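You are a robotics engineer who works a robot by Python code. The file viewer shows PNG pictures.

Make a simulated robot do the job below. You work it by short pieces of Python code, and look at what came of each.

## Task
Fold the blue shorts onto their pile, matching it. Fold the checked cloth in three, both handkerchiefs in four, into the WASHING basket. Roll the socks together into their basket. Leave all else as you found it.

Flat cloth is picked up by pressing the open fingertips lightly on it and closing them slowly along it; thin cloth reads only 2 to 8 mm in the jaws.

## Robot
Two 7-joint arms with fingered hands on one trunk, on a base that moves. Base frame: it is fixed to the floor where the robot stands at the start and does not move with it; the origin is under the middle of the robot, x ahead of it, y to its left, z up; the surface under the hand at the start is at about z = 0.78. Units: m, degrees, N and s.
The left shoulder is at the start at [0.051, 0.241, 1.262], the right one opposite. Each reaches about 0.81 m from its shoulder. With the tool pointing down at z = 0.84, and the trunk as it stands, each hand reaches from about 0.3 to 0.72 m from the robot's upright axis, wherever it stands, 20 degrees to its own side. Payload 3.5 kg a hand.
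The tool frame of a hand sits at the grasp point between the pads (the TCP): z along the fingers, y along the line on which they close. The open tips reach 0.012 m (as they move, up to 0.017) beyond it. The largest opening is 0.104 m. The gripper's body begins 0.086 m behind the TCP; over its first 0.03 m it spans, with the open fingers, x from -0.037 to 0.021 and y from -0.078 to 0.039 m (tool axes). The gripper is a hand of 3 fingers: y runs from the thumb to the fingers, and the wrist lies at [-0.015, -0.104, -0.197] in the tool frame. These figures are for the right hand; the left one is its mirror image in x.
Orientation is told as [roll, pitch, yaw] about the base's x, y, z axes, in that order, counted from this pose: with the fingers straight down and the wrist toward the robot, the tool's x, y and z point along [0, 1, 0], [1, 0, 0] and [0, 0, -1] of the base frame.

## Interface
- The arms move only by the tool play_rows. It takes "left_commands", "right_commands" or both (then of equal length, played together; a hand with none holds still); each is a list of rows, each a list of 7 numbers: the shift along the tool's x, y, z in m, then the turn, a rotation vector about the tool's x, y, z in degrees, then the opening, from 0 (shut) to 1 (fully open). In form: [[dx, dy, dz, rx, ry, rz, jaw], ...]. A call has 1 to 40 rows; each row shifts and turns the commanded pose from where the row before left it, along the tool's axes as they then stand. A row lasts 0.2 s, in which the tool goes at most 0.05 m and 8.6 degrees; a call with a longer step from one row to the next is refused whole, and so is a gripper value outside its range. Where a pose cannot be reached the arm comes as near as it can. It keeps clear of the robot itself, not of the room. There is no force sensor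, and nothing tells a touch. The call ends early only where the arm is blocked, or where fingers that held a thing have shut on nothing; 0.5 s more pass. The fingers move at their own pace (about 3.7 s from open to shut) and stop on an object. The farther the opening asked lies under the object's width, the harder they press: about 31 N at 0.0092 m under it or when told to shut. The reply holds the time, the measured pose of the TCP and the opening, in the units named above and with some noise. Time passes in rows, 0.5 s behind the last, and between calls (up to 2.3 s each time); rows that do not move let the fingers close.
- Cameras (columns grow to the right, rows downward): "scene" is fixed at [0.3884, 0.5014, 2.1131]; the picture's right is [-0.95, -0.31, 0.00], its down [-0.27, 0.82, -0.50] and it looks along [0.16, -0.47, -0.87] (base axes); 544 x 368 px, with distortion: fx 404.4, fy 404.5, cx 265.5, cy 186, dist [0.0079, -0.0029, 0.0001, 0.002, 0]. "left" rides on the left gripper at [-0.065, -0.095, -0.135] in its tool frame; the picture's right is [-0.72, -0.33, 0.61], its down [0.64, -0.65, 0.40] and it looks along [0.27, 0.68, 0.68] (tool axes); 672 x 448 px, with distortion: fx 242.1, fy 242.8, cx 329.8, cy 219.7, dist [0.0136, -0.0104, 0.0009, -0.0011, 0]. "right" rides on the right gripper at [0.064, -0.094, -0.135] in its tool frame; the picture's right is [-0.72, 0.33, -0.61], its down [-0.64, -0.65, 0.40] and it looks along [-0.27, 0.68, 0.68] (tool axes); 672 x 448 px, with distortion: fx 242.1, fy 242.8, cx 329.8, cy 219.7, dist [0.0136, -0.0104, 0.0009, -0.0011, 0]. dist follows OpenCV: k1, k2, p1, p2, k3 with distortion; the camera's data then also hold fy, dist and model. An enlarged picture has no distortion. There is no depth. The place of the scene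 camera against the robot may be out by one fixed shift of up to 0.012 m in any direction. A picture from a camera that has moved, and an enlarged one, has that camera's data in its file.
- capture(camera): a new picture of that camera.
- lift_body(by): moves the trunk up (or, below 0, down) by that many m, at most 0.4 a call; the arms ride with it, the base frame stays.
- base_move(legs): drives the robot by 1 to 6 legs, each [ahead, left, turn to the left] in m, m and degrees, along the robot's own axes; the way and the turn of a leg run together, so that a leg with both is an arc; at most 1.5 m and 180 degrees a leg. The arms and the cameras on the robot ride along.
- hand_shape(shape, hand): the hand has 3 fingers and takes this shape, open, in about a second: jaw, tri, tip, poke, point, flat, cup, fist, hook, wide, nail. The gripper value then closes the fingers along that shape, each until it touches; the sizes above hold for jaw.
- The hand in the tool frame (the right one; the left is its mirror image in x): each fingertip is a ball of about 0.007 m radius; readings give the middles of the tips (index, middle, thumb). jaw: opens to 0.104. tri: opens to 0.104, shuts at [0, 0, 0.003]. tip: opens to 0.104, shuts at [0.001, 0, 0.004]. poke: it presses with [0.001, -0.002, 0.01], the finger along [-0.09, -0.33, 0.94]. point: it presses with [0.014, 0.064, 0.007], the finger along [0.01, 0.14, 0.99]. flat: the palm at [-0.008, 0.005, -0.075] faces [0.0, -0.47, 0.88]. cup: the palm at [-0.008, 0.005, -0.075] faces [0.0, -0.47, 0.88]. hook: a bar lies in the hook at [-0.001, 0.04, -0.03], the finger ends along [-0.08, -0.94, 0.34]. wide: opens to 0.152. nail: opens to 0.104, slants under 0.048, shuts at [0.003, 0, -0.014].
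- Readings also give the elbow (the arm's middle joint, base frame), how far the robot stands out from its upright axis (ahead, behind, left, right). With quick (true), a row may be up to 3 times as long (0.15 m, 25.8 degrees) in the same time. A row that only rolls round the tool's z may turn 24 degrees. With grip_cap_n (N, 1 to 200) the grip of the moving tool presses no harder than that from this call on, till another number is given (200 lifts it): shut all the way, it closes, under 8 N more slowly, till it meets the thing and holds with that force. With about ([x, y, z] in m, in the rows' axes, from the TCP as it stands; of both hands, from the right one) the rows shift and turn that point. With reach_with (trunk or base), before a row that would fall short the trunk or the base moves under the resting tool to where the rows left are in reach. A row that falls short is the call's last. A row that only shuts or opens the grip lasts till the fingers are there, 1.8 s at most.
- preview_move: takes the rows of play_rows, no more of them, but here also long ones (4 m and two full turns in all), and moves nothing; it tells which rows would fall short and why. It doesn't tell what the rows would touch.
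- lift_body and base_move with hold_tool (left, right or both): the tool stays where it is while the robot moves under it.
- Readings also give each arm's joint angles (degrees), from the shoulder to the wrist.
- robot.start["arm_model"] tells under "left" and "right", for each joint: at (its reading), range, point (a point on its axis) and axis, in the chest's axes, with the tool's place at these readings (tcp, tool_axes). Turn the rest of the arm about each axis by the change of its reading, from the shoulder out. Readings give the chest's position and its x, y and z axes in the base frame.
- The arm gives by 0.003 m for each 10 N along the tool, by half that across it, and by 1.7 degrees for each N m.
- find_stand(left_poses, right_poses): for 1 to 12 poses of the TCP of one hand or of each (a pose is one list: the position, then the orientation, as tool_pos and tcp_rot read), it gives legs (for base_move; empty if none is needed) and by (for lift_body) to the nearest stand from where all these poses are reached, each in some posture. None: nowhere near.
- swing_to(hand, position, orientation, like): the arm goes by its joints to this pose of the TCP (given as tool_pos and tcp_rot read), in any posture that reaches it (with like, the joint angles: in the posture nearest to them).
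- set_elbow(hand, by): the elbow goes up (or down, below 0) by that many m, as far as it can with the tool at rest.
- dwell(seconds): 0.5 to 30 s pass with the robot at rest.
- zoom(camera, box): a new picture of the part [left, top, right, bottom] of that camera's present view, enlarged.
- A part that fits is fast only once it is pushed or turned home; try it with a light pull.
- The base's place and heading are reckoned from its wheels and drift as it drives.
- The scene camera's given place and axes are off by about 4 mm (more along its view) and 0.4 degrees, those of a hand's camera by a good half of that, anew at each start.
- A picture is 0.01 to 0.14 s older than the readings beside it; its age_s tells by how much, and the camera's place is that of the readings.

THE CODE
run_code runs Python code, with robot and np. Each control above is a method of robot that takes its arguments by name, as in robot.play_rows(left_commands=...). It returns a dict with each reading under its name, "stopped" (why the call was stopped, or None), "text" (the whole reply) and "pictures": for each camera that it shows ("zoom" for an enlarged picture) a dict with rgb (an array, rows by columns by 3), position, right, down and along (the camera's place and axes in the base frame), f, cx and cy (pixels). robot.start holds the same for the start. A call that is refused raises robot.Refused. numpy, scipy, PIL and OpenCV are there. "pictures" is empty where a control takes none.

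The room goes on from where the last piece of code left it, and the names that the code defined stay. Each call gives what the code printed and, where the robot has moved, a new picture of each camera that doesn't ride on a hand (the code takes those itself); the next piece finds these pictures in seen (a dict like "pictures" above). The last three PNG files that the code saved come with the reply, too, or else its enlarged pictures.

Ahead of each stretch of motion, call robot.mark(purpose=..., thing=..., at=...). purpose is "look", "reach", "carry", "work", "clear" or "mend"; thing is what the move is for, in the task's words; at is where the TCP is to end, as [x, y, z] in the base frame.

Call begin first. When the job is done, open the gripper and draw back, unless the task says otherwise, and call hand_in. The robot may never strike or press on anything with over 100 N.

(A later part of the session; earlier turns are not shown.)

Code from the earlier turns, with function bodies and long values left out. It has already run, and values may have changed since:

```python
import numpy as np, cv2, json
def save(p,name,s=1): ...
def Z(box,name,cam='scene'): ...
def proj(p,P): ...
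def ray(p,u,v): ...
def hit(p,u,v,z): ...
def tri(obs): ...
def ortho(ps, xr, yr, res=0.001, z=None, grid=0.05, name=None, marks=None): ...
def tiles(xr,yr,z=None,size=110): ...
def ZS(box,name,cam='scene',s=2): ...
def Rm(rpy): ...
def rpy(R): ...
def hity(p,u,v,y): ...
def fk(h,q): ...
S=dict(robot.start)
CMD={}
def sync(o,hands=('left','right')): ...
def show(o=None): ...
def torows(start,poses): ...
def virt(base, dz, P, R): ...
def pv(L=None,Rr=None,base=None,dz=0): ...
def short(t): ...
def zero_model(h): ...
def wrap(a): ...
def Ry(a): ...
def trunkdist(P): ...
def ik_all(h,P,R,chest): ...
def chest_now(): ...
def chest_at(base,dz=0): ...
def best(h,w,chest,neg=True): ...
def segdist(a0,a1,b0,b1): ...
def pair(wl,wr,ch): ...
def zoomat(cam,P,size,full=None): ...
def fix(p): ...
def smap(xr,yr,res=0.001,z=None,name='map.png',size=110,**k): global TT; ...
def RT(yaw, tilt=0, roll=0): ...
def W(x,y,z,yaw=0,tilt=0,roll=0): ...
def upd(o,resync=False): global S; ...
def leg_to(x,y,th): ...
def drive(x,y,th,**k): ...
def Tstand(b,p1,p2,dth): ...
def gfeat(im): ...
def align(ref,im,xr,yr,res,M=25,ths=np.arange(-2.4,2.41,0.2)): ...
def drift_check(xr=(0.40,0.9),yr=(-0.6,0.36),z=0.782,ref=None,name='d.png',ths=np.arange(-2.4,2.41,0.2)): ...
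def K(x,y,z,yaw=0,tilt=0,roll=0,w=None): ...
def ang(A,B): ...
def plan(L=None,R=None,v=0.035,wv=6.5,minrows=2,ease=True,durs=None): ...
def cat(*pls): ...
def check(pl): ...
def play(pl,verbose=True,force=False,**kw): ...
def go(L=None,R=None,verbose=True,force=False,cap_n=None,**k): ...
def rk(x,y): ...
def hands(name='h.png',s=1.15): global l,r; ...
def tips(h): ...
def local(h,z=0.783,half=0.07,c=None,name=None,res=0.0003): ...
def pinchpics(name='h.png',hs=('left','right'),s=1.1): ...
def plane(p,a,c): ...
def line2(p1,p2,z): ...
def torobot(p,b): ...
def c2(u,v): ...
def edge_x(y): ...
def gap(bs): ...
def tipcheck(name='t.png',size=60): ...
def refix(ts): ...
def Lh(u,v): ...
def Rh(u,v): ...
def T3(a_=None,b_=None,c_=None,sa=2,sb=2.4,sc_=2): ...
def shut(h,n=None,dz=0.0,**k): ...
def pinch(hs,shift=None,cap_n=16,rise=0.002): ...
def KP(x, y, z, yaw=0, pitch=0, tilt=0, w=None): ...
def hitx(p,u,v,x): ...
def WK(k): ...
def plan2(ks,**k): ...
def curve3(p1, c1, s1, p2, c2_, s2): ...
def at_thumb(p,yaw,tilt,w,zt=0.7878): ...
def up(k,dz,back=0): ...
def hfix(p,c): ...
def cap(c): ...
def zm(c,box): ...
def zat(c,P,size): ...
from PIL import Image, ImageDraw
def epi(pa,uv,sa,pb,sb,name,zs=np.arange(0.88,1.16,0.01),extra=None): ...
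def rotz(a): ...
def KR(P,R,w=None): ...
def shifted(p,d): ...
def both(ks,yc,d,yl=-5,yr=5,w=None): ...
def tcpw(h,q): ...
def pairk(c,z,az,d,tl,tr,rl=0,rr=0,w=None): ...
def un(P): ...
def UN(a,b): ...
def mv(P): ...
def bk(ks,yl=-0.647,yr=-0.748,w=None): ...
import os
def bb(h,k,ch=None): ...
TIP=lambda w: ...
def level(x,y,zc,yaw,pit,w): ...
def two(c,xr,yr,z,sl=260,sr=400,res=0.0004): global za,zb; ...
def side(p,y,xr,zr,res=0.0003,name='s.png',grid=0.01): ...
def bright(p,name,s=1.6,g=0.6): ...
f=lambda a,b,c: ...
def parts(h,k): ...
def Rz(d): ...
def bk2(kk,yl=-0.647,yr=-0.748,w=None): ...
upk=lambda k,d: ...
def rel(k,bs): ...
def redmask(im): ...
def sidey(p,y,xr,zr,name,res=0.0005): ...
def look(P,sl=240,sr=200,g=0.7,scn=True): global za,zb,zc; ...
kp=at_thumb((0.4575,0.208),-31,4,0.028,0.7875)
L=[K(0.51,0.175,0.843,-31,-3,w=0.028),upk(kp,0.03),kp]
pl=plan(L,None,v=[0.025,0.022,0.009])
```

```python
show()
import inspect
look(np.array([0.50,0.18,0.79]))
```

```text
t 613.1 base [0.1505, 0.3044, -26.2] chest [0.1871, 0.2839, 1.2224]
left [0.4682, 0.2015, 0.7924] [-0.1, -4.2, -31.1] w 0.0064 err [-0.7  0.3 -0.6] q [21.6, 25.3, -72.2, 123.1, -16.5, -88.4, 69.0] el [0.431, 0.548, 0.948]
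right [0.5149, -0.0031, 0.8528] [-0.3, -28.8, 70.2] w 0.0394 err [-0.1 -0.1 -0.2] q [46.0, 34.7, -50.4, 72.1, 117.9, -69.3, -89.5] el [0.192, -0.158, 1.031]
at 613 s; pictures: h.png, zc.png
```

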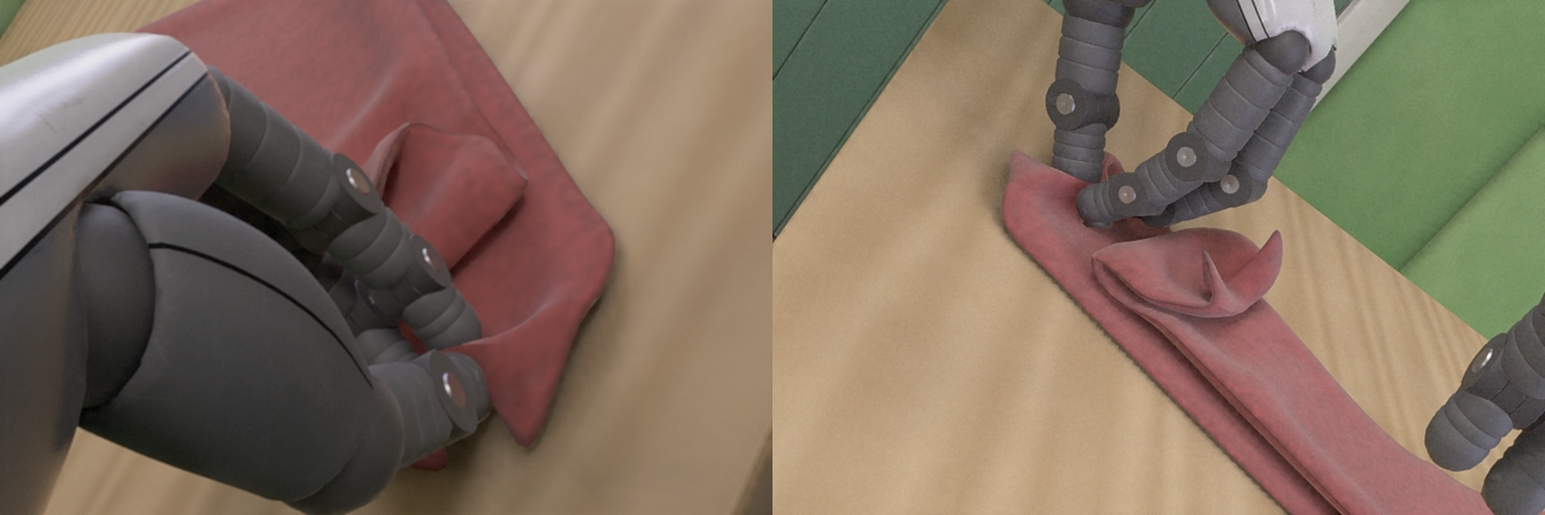

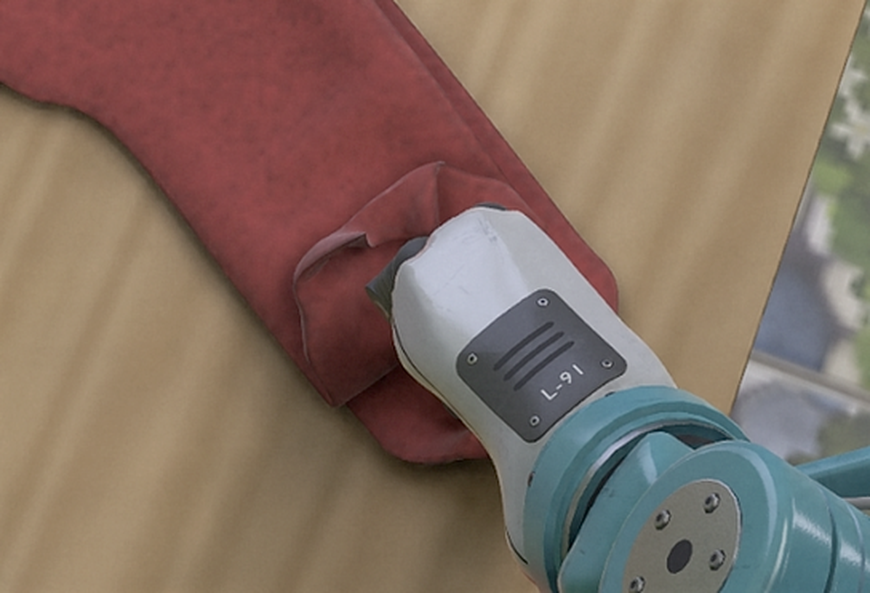

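```python
smap((0.40,0.90),(0.02,0.32),res=0.0005,z=0.785,name='map.png',grid=0.02)
two(np.array([0.51,0.17,0.79]),(0.42,0.62),(0.08,0.28),0.79,sl=300,sr=260)
print(S['left_fingertips']); print(tips('left'))
```

```text
[[-0.0057, 0.0093, 0.0026], [0.0117, 0.0072, 0.0022], [-0.0003, -0.0041, 0.001]]
[[0.4734 0.1917 0.7905]
 [0.4805 0.2077 0.7907]
 [0.4646 0.2033 0.7911]]
at 613 s; pictures: map.png, ab.png
```

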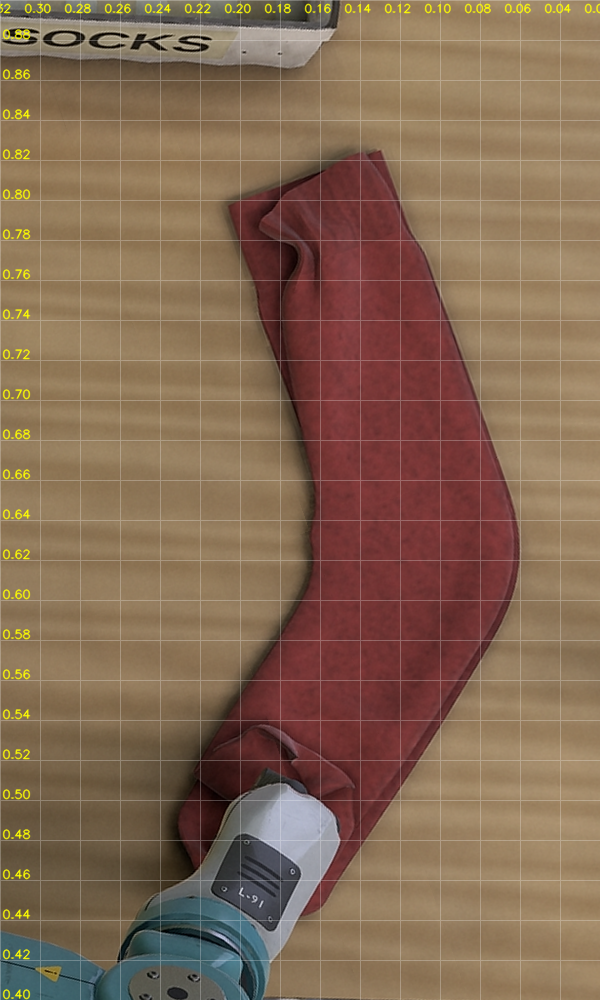

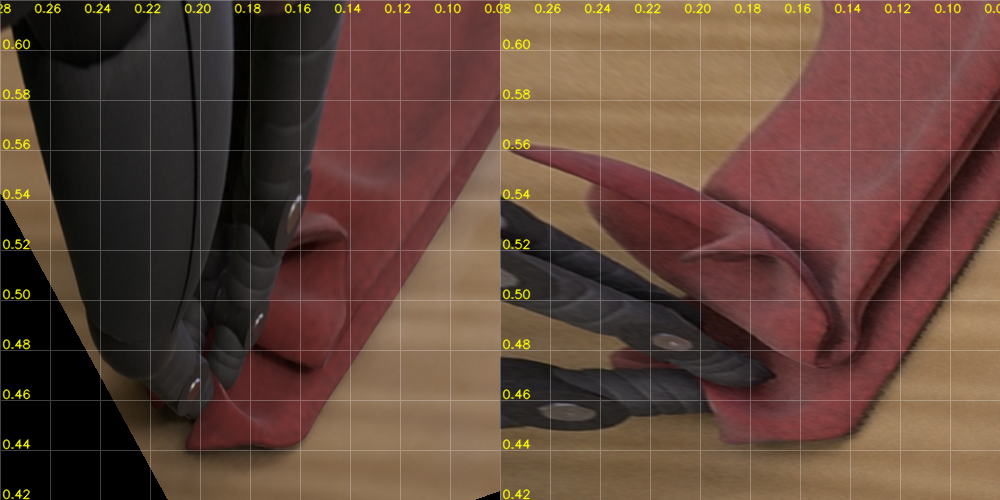

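```python
robot.mark(purpose='work',thing='socks',at=[0.508,0.177,0.822])
go([K(0.471,0.200,0.810,-31,-3),K(0.487,0.190,0.824,-31,-13),K(0.508,0.177,0.824,-31,-20)],durs=[2,2,2],cap_n=16)
print(S['left_fingertips'])
look(np.array([0.51,0.175,0.80]))
```

```text
t 615.2 base [0.1505, 0.3044, -26.2] chest [0.187, 0.2839, 1.2229]
left [0.5075, 0.1767, 0.8237] [0.0, 19.7, -31.0] w 0.0041 err [-0.5 -0.3 -0.3] q [34.7, 15.4, -55.9, 110.3, 18.8, -101.9, 55.3] el [0.475, 0.474, 0.966]
right [0.5149, -0.0032, 0.8528] [-0.3, -28.8, 70.2] w 0.0394 err [-0.1 -0.2 -0.2] q [46.0, 34.7, -50.4, 71.9, 117.9, -69.3, -89.6] el [0.192, -0.158, 1.031]
[[-0.0057, 0.0089, 0.0038], [0.0111, 0.0057, 0.0022], [-0.0003, -0.0041, 0.001]]
at 615 s; pictures: scene, h.png, zc.png
```

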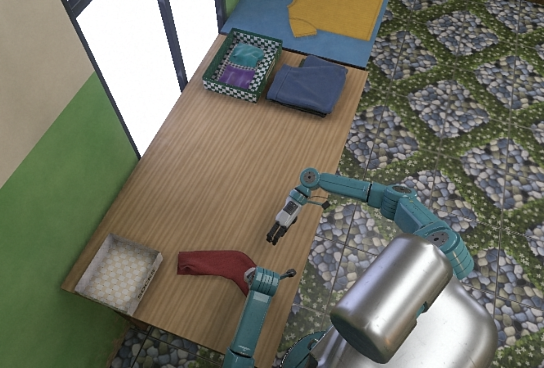

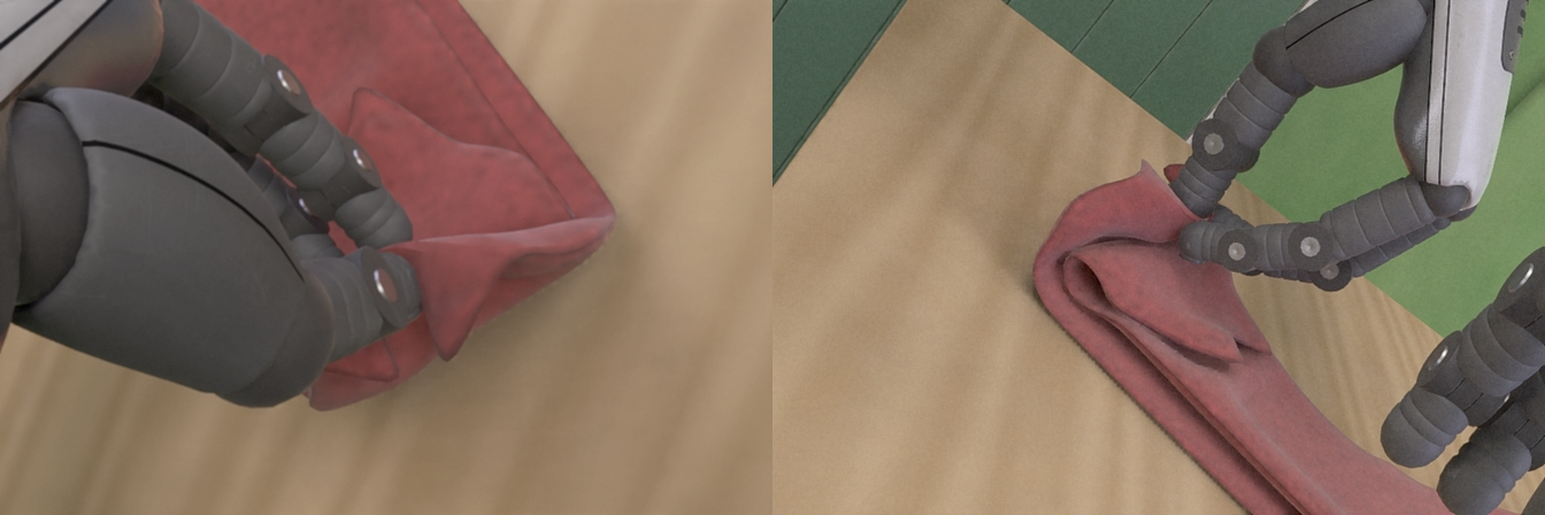

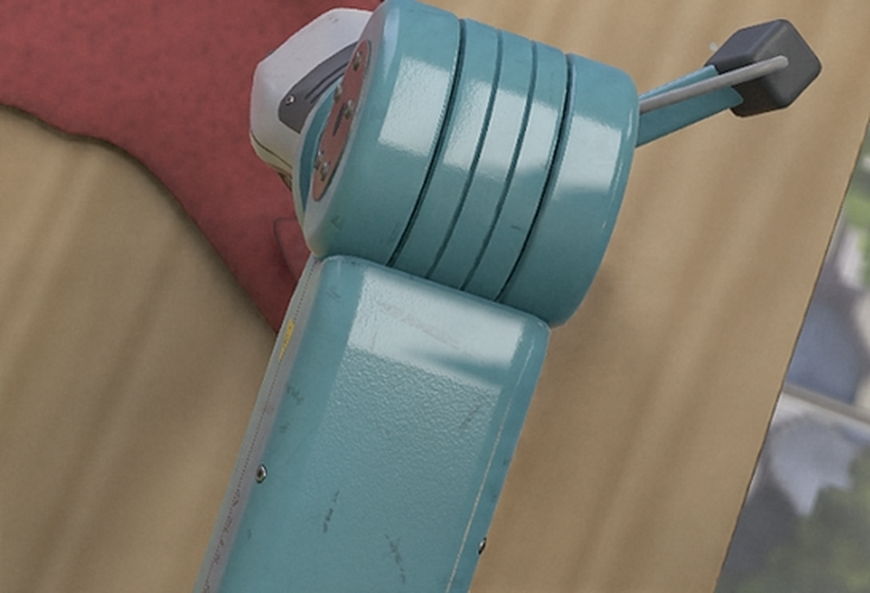

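```python
two(np.array([0.52,0.16,0.795]),(0.44,0.64),(0.06,0.26),0.793,sl=300,sr=260)
```

```text
at 615 s; pictures: ab.png
```

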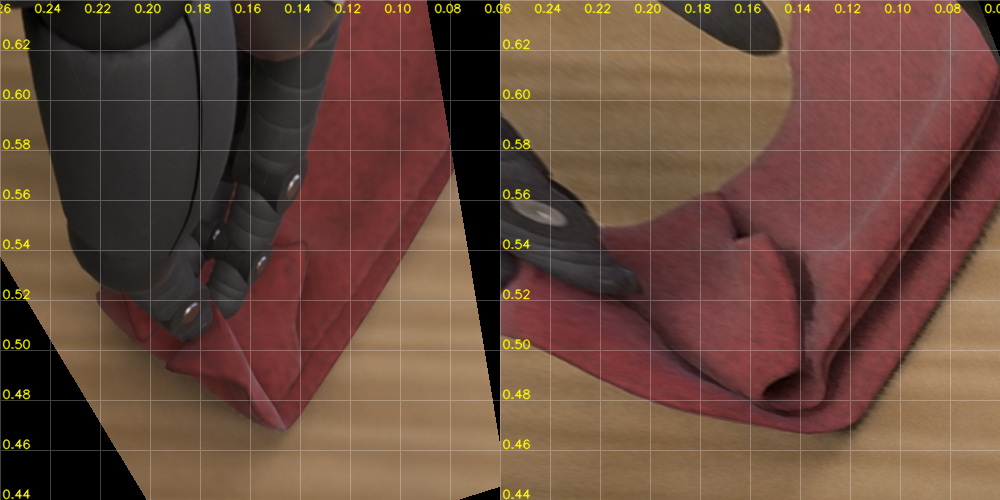

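```python
robot.mark(purpose='work',thing='socks',at=[0.527,0.165,0.809])
go([K(0.520,0.169,0.818,-31,-23),K(0.527,0.165,0.809,-31,-24)],durs=[1.5,1.5],cap_n=16)
print(S['left_fingertips'])
look(np.array([0.52,0.168,0.80]),scn=False)
```

```text
t 616.7 base [0.1505, 0.3044, -26.2] chest [0.187, 0.2839, 1.2229]
left [0.5265, 0.1646, 0.8084] [0.0, 23.9, -31.0] w 0.0041 err [-0.5 -0.4 -0.6] q [37.3, 12.7, -54.0, 100.3, 22.6, -99.1, 51.4] el [0.481, 0.456, 0.972]
right [0.5148, -0.0031, 0.8528] [-0.3, -28.8, 70.2] w 0.0394 err [-0.2 -0.1 -0.2] q [46.0, 34.7, -50.4, 71.9, 117.9, -69.3, -89.6] el [0.192, -0.158, 1.031]
[[-0.0057, 0.0089, 0.0038], [0.0111, 0.0057, 0.0022], [-0.0005, -0.0053, 0.001]]
at 617 s; pictures: scene, h.png
```

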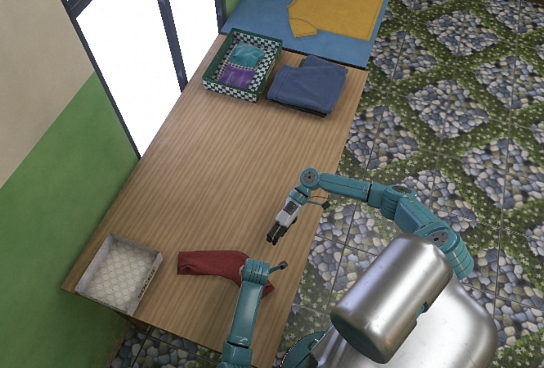

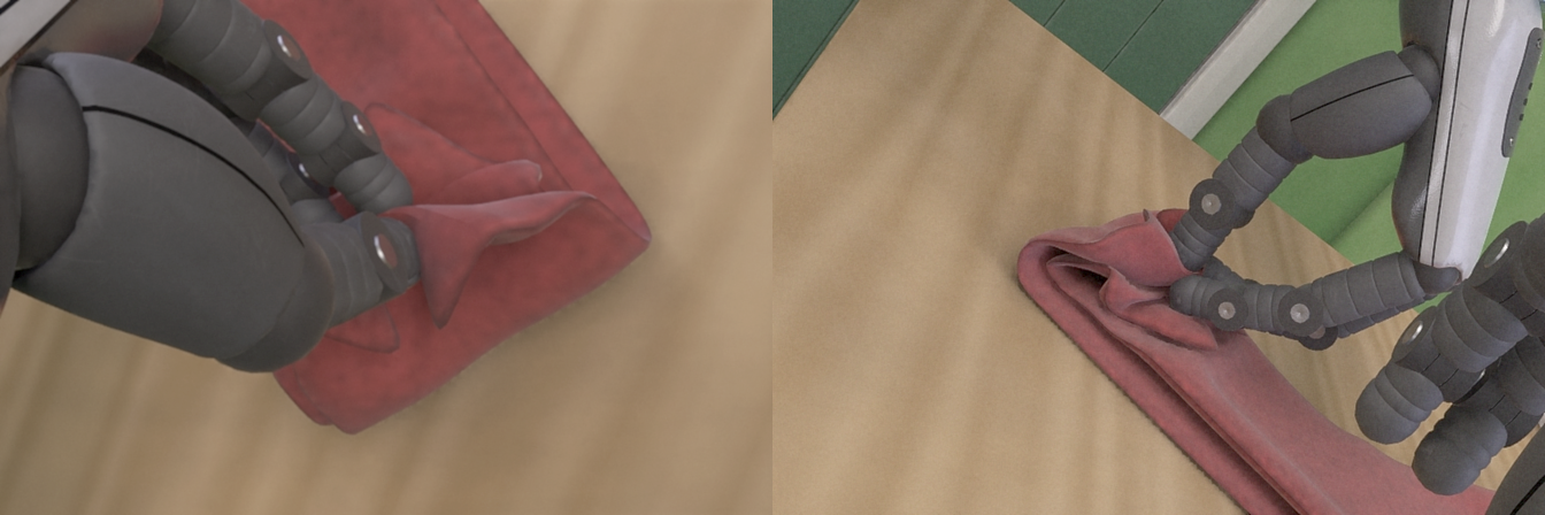

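```python
u=np.array([np.cos(np.radians(-31)),np.sin(np.radians(-31))])
def alo(p,d,z,yaw=-31,tilt=0,w=None):
    uu=np.array([np.cos(np.radians(yaw)),np.sin(np.radians(yaw))]); q=np.array(p[:2])+d*uu
    return K(q[0],q[1],z,yaw,tilt,0,w)
p0=CMD['left'][0].copy()
robot.mark(purpose='clear',thing='socks',at=[0.53,0.163,0.85])
go([alo(p0,0.008,0.813,tilt=-22,w=0.018),alo(p0,0.026,0.817,tilt=-17,w=0.030),alo(p0,0.030,0.835,tilt=-8,w=0.040),alo(p0,0.005,0.852,tilt=8,w=0.055)],durs=[4,3,2,3],ease=False,cap_n=16)
look(np.array([0.52,0.168,0.795]),sl=300,scn=True)
```

```text
t 619.6 base [0.1505, 0.3044, -26.2] chest [0.1871, 0.2837, 1.2229]
left [0.5306, 0.1625, 0.8522] [-0.1, -8.0, -30.9] w 0.0536 err [-0.7  0.1  0.2] q [30.9, 21.5, -65.4, 122.1, -8.8, -91.2, 62.7] el [0.466, 0.511, 0.961]
right [0.5149, -0.0032, 0.8527] [-0.3, -28.8, 70.2] w 0.0394 err [-0.1 -0.2 -0.3] q [45.9, 34.7, -50.4, 71.9, 117.9, -69.3, -89.6] el [0.192, -0.158, 1.031]
at 620 s; pictures: scene, h.png, zc.png
```

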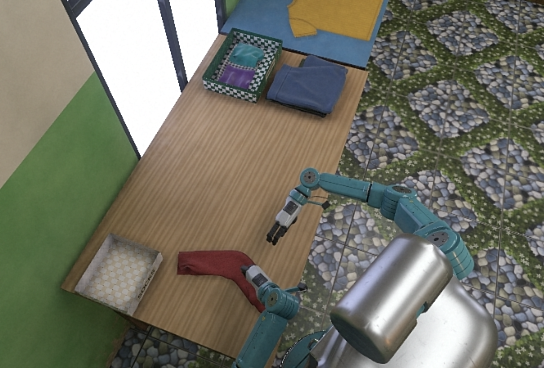

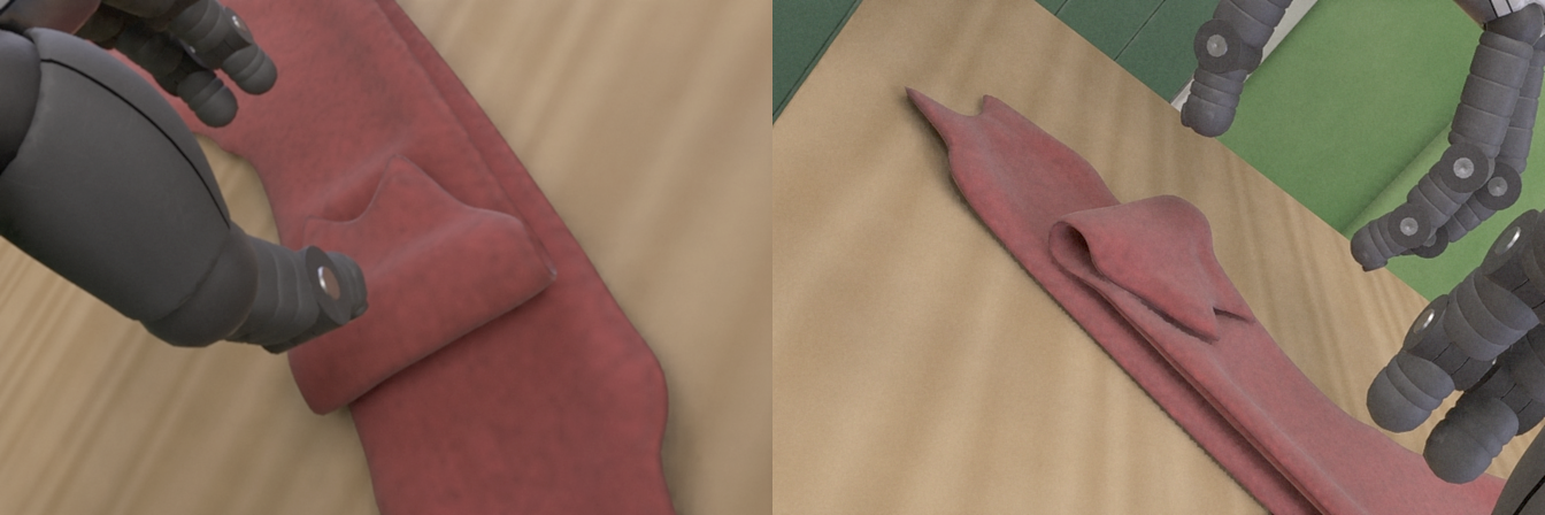

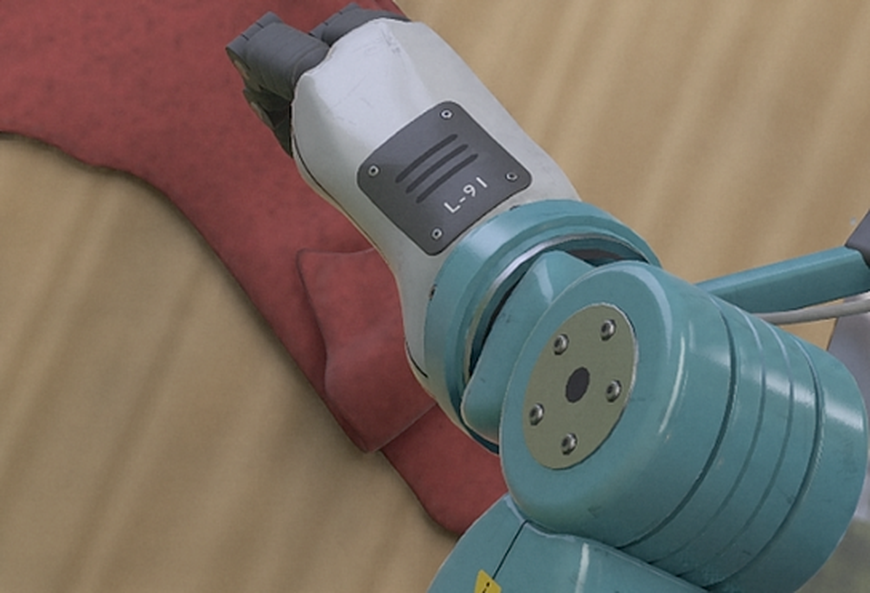

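```python
za=zat('left',np.array([0.49,0.185,0.79]),380); zb=zat('right',np.array([0.49,0.185,0.79]),200)
bright(za,'za.png',1.5,0.8); bright(zb,'zb.png',1.5,0.8)
ims=[]
for p in (za,zb):
    ortho([p],(0.42,0.60),(0.10,0.28),0.0003,0.787,name='a.png',grid=0.02); ims.append(np.array(Image.open('a.png'))); os.remove('a.png')
Image.fromarray(np.hstack(ims)).save('ab.png')
```

```text
at 620 s; pictures: za.png, zb.png, ab.png
```

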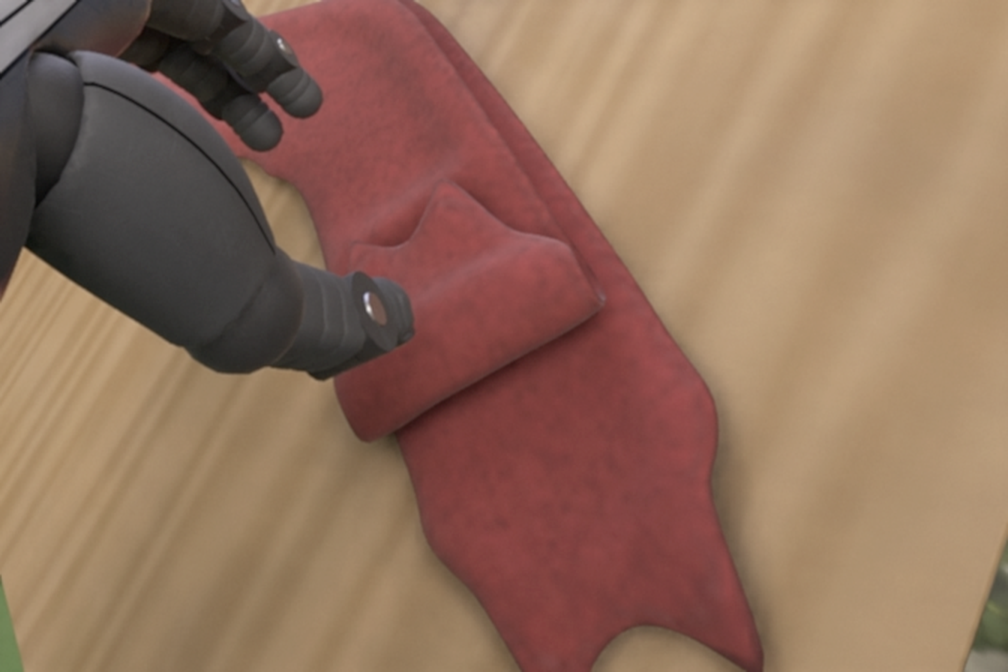

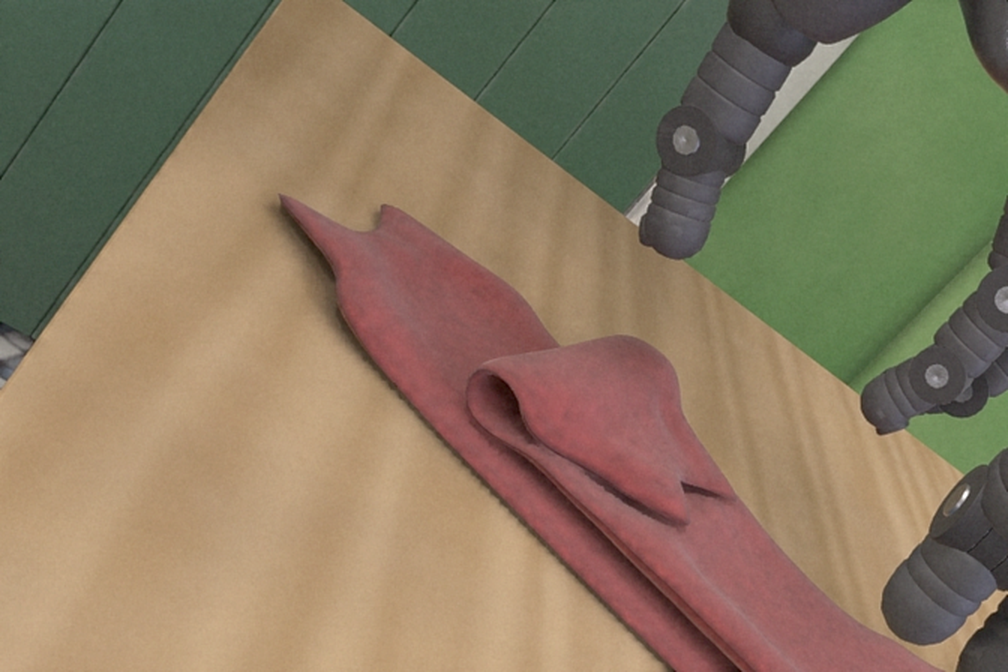

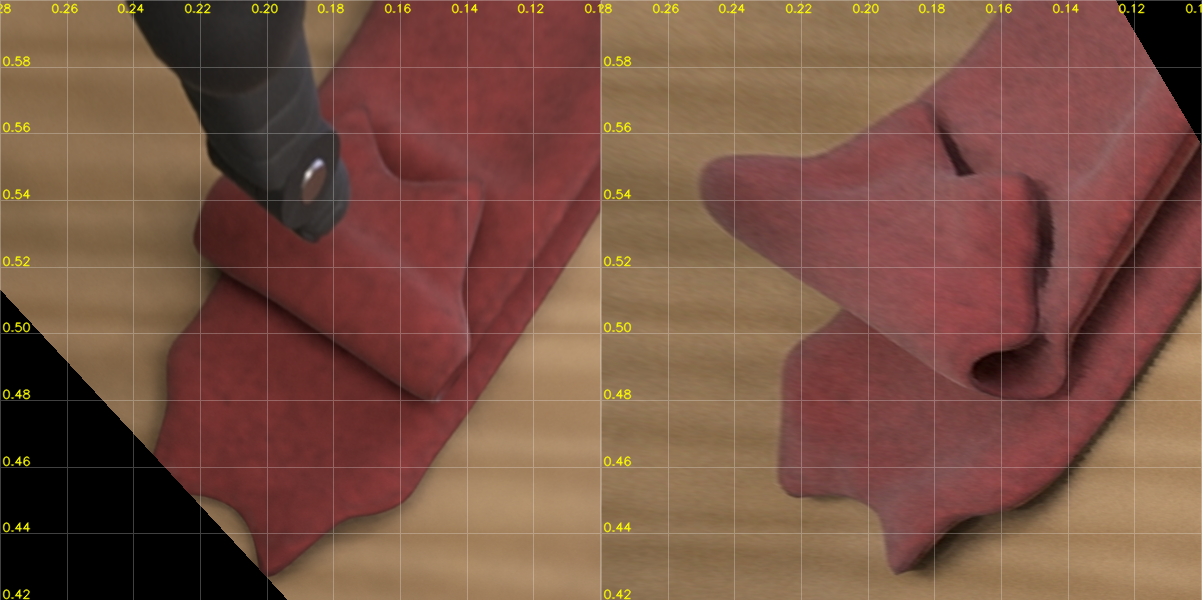

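```python
k=at_thumb((0.4365,0.212),-31,4,0.024,0.7875)
print(k[0])
robot.mark(purpose='mend',thing='socks',at=[float(x) for x in k[0]])
go([K(0.485,0.187,0.842,-31,5,0,0.040),upk(k,0.018),k],durs=[3,3,2.5],cap_n=16)
print(tips('left'))
look(np.array([0.465,0.197,0.79]),scn=False)
```

```text
[0.453  0.2021 0.7914]
t 621.9 base [0.1506, 0.3044, -26.2] chest [0.187, 0.284, 1.2228]
left [0.4541, 0.201, 0.7936] [-0.2, -4.3, -31.0] w 0.0226 err [ 1.1 -1.1  2.2] q [20.3, 24.2, -73.5, 123.8, -18.9, -89.8, 69.5] el [0.423, 0.546, 0.944]
right [0.5148, -0.0031, 0.8528] [-0.3, -28.8, 70.3] w 0.0394 err [-0.2 -0.1 -0.2] q [46.0, 34.7, -50.4, 72.0, 117.9, -69.3, -89.6] el [0.192, -0.158, 1.031]
[[0.468  0.1859 0.7909]
 [0.4763 0.1998 0.7913]
 [0.4384 0.2107 0.7893]]
at 622 s; pictures: scene, h.png
```

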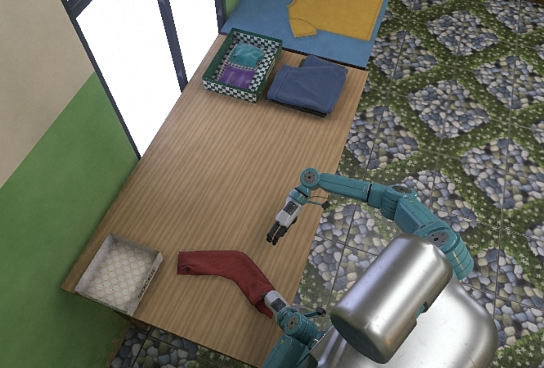

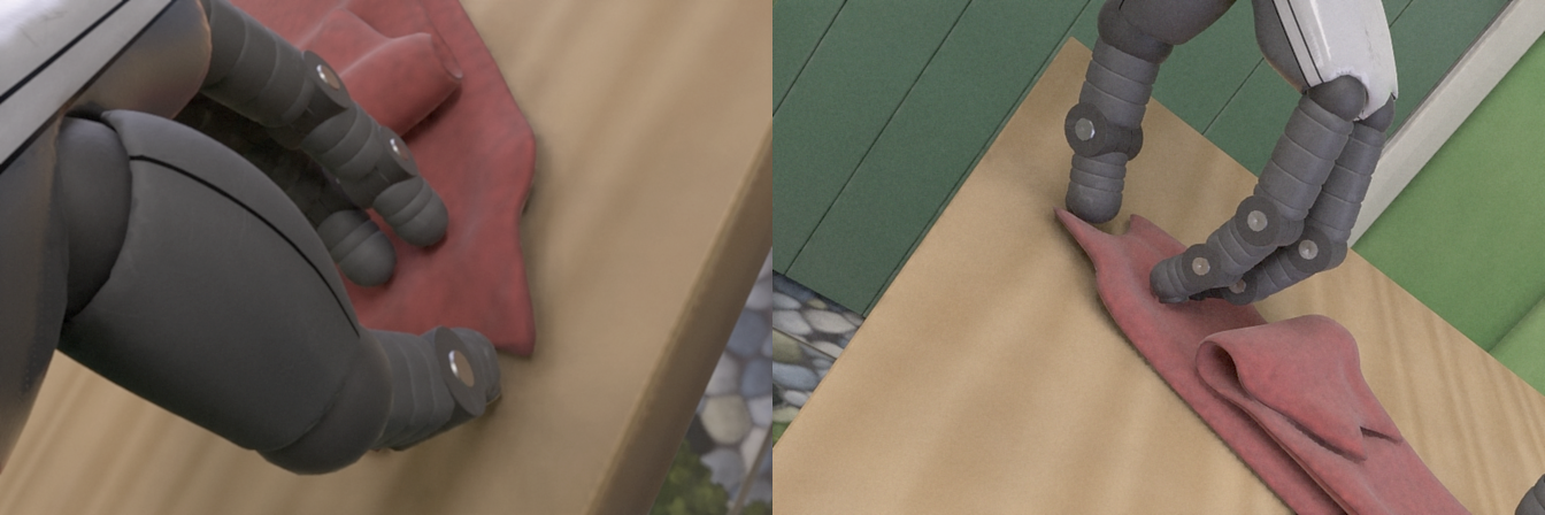

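```python
robot.mark(purpose='mend',thing='socks',at=[0.460,0.198,0.794])
pinch(['left'],{'left':0.008},16,0.002)
look(np.array([0.465,0.197,0.795]),scn=False)
print(TIP(0.0))
```

```text
t 624.2 base [0.1505, 0.3044, -26.2] chest [0.1871, 0.2839, 1.2227]
left [0.4605, 0.1973, 0.7947] [-0.2, -4.3, -30.9] w 0.0061 err [ 0.6 -0.7  1.3] q [21.0, 23.9, -72.6, 123.1, -17.8, -89.5, 68.9] el [0.426, 0.543, 0.945]
right [0.5149, -0.0031, 0.8528] [-0.3, -28.8, 70.2] w 0.0394 err [-0.1 -0.1 -0.2] q [46.0, 34.7, -50.4, 72.0, 117.9, -69.3, -89.6] el [0.192, -0.158, 1.031]
left [[-0.0059, 0.0087, 0.0039], [0.0112, 0.0066, 0.0008], [-0.0013, -0.0049, 0.0009]]
[[ 0.0058  0.0065  0.0043]
 [-0.011   0.007   0.0042]
 [ 0.     -0.0072  0.0033]]
at 624 s; pictures: scene, h.png
```

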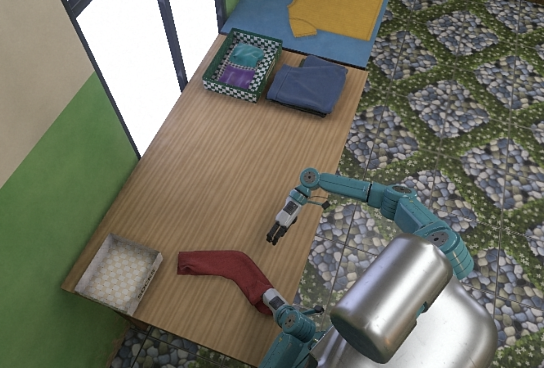

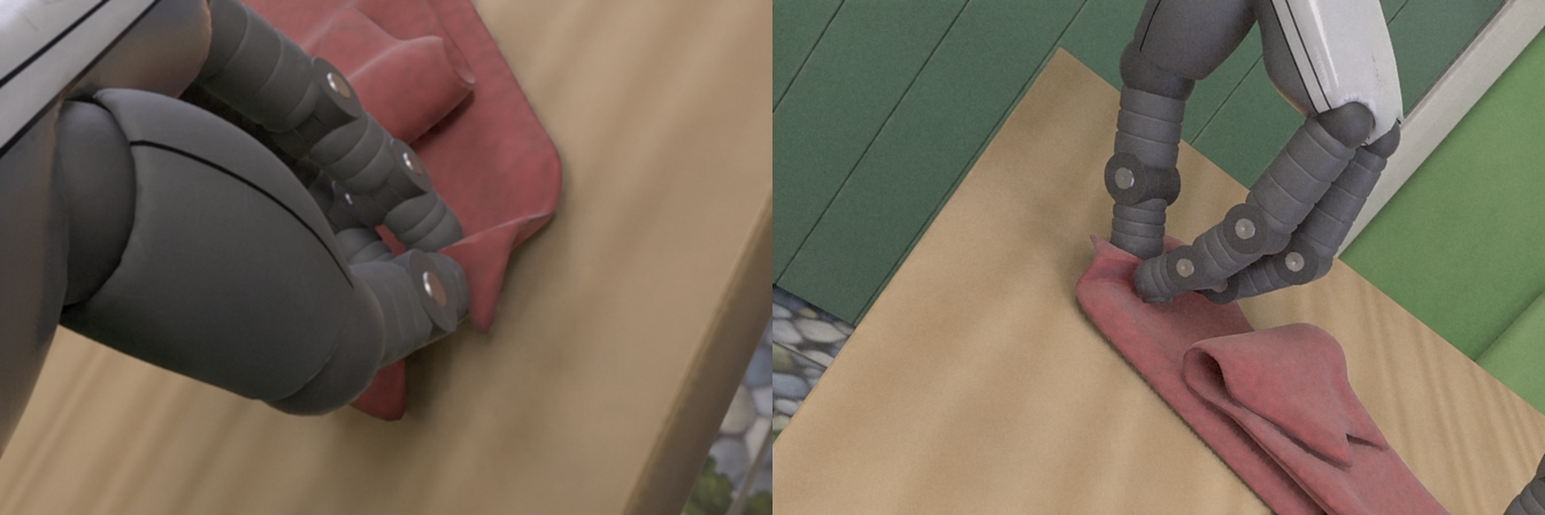

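```python
PT=np.array([0.014,0.064,0.007])
def at_point(p,yaw,tilt):
    R=RT(yaw,tilt); return (np.array(p,float)-R@PT,R,None)
kR=at_point((0.494,0.118,0.835),70,24); print(kR[0], bb('right',(kR[0],kR[1],1.0)), bb('right',at_point((0.50,0.147,0.803),70,24)[:2]+(1.0,)))
robot.mark(purpose='reach',thing='socks',at=[float(x) for x in kR[0]])
o=robot.hand_shape(shape='point',hand='right'); upd(o); print(o['text'][:900]); show(); print(S['right_fingertips'])
```

```text
[0.4862 0.0556 0.8154] (55.2, [40, 36, -55, 85, 109, -58, -82]) (54.4, [40, 31, -60, 80, 109, -54, -85])
t: 625.8
left_tool_pos: [0.4604, 0.1973, 0.7947]
left_tcp_rot: [-0.2, -4.3, -30.9]
left_grip_width: 0.0055
left_shape: jaw
left_fingertips: [[-0.0047, 0.008, 0.0046], [0.0109, 0.0066, 0.0018], [-0.0013, -0.0049, 0.0009]]
left_joint angles: [21.0, 23.9, -72.6, 123.1, -17.8, -89.4, 68.9]
left_elbow: [0.426, 0.543, 0.945]
right_tool_pos: [0.5149, -0.0031, 0.8528]
right_tcp_rot: [-0.3, -28.8, 70.3]
right_grip_width: 0.0
right_shape: point
right_fingertips: [[0.0142, 0.0658, -0.0013], [-0.0099, -0.0061, -0.0553], [0.0193, 0.0343, -0.0277]]
right_joint angles: [46.0, 34.7, -50.4, 72.0, 117.9, -69.3, -89.6]
right_elbow: [0.192, -0.158, 1.031]
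trunk travel left (down, up): [-0.317, 0.437]
robot x, y, heading: [0.1505, 0.3044, -26.2]
stands out: [0.54, 0.24, 0.4, 0.47]
chest position: [0.1871, 0.2839, 1.2227]
chest axes: [[0.8913, -0.4387, -0.1143], [0.4416, 0.8972, 0.0], [0.1026, -0.0505, 0.9934
t 625.8 base [0.1505, 0.3044, -26.2] chest [0.1871, 0.2839, 1.2227]
left [0.4604, 0.1973, 0.7947] [-0.2, -4.3, -30.9] w 0.0055 err [ 0.5 -0.7  1.3] q [21.0, 23.9, -72.6, 123.1, -17.8, -89.4, 68.9] el [0.426, 0.543, 0.945]
right [0.5149, -0.0031, 0.8528] [-0.3, -28.8, 70.3] w 0.0 err [-0.1 -0.1 -0.2] q [46.0, 34.7, -50.4, 72.0, 117.9, -69.3, -89.6] el [0.192, -0.158, 1.031]
[[0.0142, 0.0658, -0.0013], [-0.0099, -0.0061, -0.0553], [0.0193, 0.0343, -0.0277]]
at 626 s; pictures: scene
```

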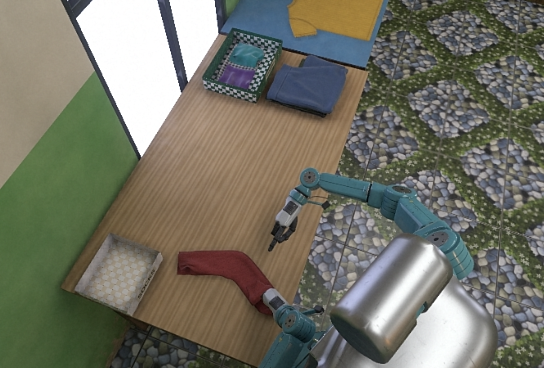

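```python
CMD['right'][2]=1.0
pR=np.array(S['right_tool_pos']); 
k1=at_point((0.520,0.085,0.860),70,27); k2=at_point((0.505,0.105,0.850),70,25); k3=at_point((0.497,0.118,0.840),70,24); k4=at_point((0.496,0.124,0.832),70,24)
robot.mark(purpose='work',thing='socks',at=[0.530,0.160,0.812])
go([K(0.464,0.196,0.815,-31,-3),K(0.485,0.185,0.831,-31,-13),K(0.513,0.170,0.828,-31,-21),K(0.530,0.160,0.813,-31,-22)],[k1,k2,k3,k4],durs=[2,2,2,2],cap_n=16)
print(S['left_fingertips'],tips('right'))
look(np.array([0.515,0.165,0.80]),sl=260,sr=240,scn=False)
```

```text
t 628.2 base [0.1505, 0.3044, -26.2] chest [0.1871, 0.2838, 1.2229]
left [0.5311, 0.1591, 0.8147] [0.1, 21.8, -31.1] w 0.0055 err [ 1.1 -0.9  1.7] q [37.0, 12.0, -53.3, 101.1, 20.3, -99.3, 50.7] el [0.478, 0.453, 0.971]
right [0.4877, 0.0616, 0.812] [-0.1, -24.0, 70.1] w 0.0 err [-0.5  0.  -0.4] q [40.6, 35.4, -57.0, 84.5, 109.1, -56.6, -81.9] el [0.172, -0.15, 1.0139]
[[-0.0047, 0.0082, 0.0029], [0.0109, 0.0066, 0.0018], [-0.0013, -0.0049, 0.0009]] [[0.4937 0.1196 0.8374]
 [0.4855 0.03   0.8626]
 [0.4759 0.0837 0.8495]]
at 628 s; pictures: scene, h.png
```

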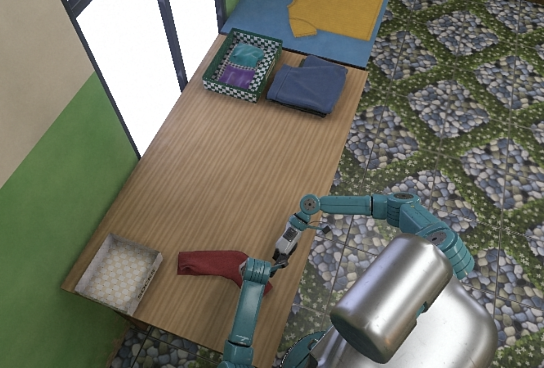

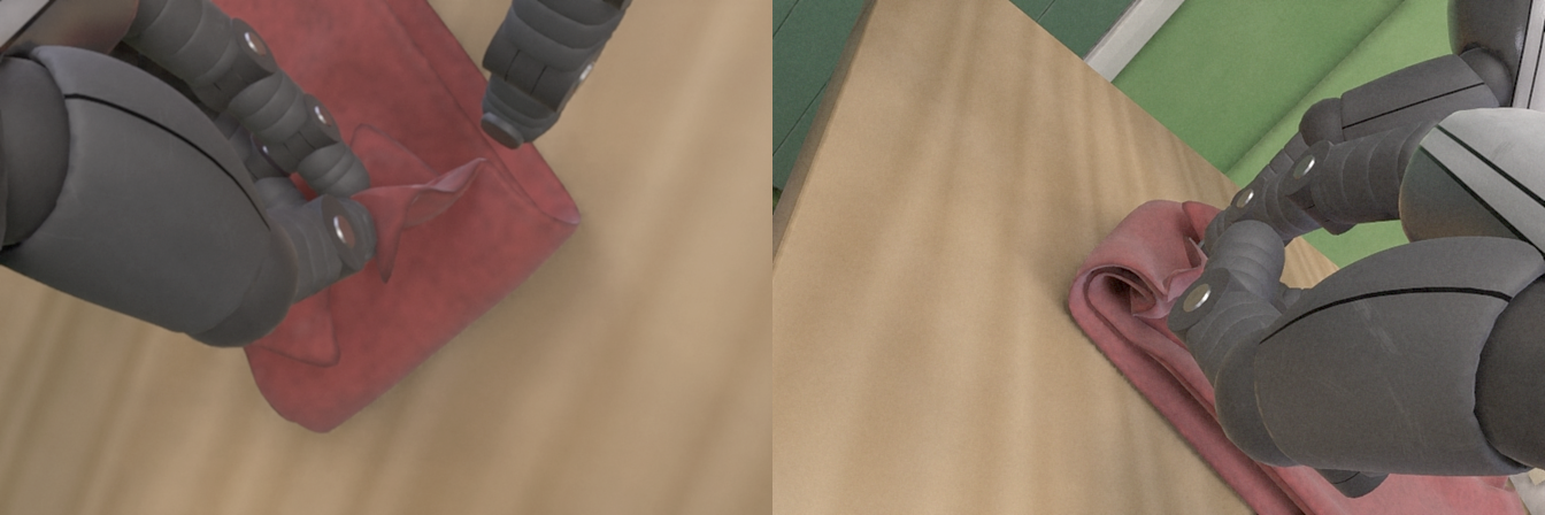

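```python
za=zat('left',np.array([0.51,0.16,0.80]),240); zb=zat('right',np.array([0.505,0.16,0.80]),140)
bright(za,'za.png',1.5,0.7); bright(zb,'zb.png',1.5,0.7)
ims=[]
for p in (za,zb):
    ortho([p],(0.46,0.58),(0.10,0.22),0.0002,0.802,name='a.png',grid=0.02); ims.append(np.array(Image.open('a.png'))); os.remove('a.png')
Image.fromarray(np.hstack(ims)).save('ab.png')
```

```text
at 628 s; pictures: za.png, zb.png, ab.png
```

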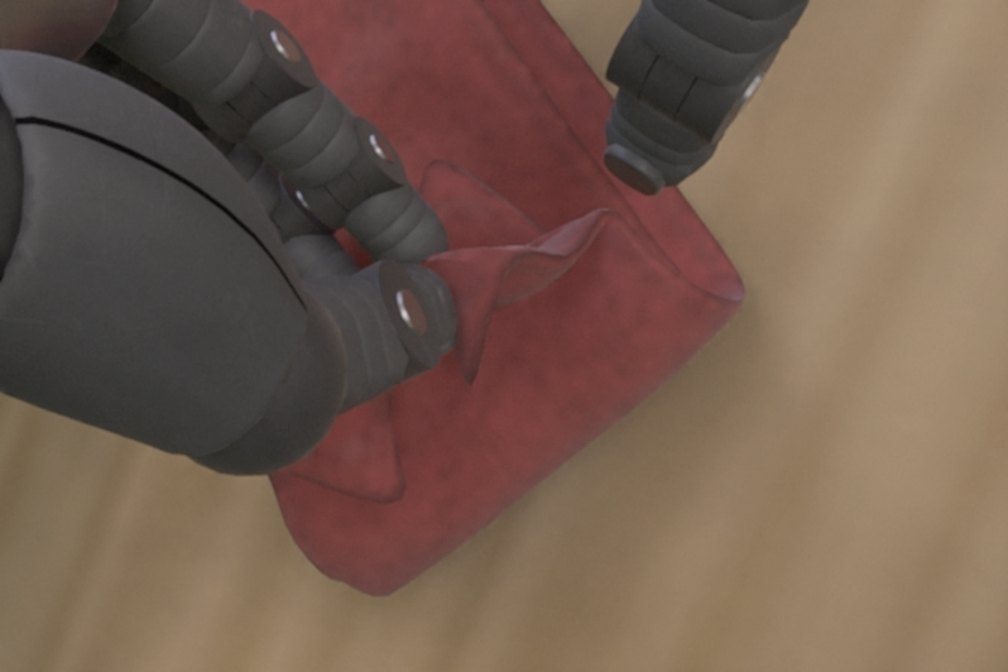

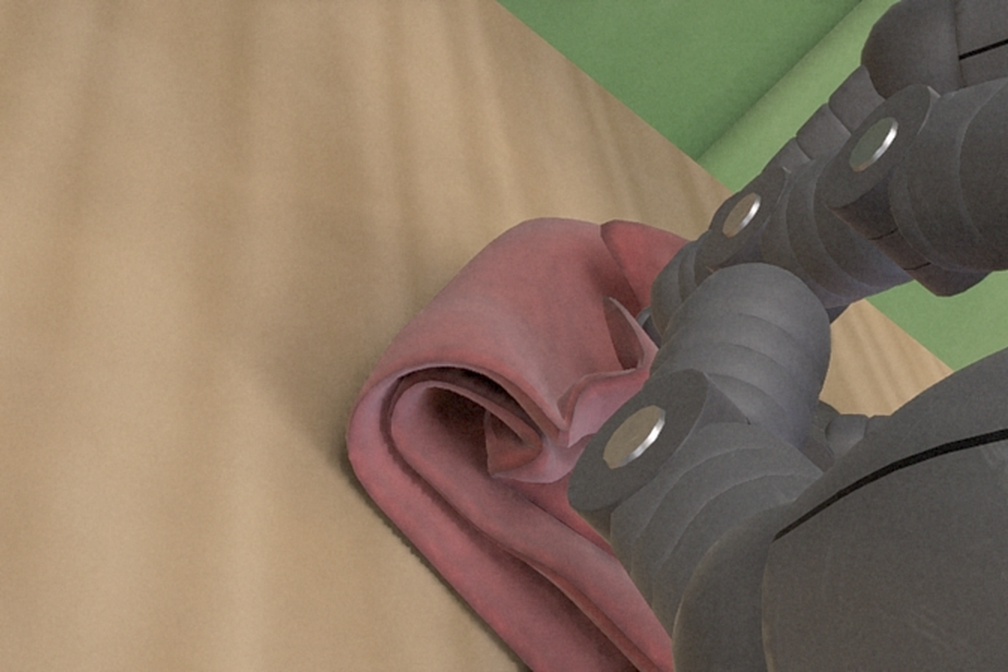

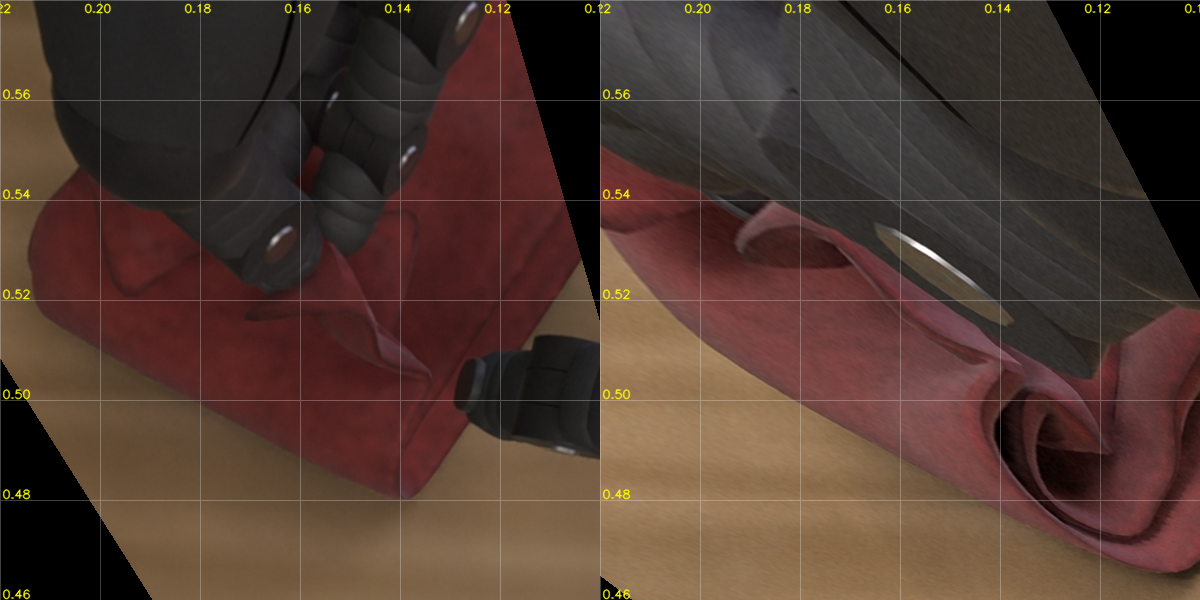

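```python
robot.mark(purpose='work',thing='socks',at=[float(x) for x in at_point((0.504,0.147,0.799),70,24)[0]])
go(None,[at_point((0.501,0.141,0.824),70,24),at_point((0.504,0.147,0.799),70,24)],durs=[1.5,2.5],cap_n=16)
print(tips('right'))
look(np.array([0.51,0.16,0.80]),sl=240,sr=160,scn=False)
```

```text
t 629.8 base [0.1505, 0.3044, -26.2] chest [0.187, 0.284, 1.2229]
left [0.5312, 0.1595, 0.8148] [0.1, 21.6, -31.1] w 0.0055 err [ 1.2 -0.5  1.8] q [36.9, 12.1, -53.3, 101.2, 20.2, -99.2, 50.7] el [0.478, 0.454, 0.971]
right [0.495, 0.0847, 0.7797] [-0.1, -24.1, 70.1] w 0.0 err [-1.2  0.1  0.3] q [38.9, 30.0, -57.9, 78.5, 107.3, -55.1, -85.4] el [0.184, -0.127, 0.998]
[[0.501  0.1426 0.8052]
 [0.4928 0.0531 0.8303]
 [0.4832 0.1068 0.8173]]
at 630 s; pictures: scene, h.png
```

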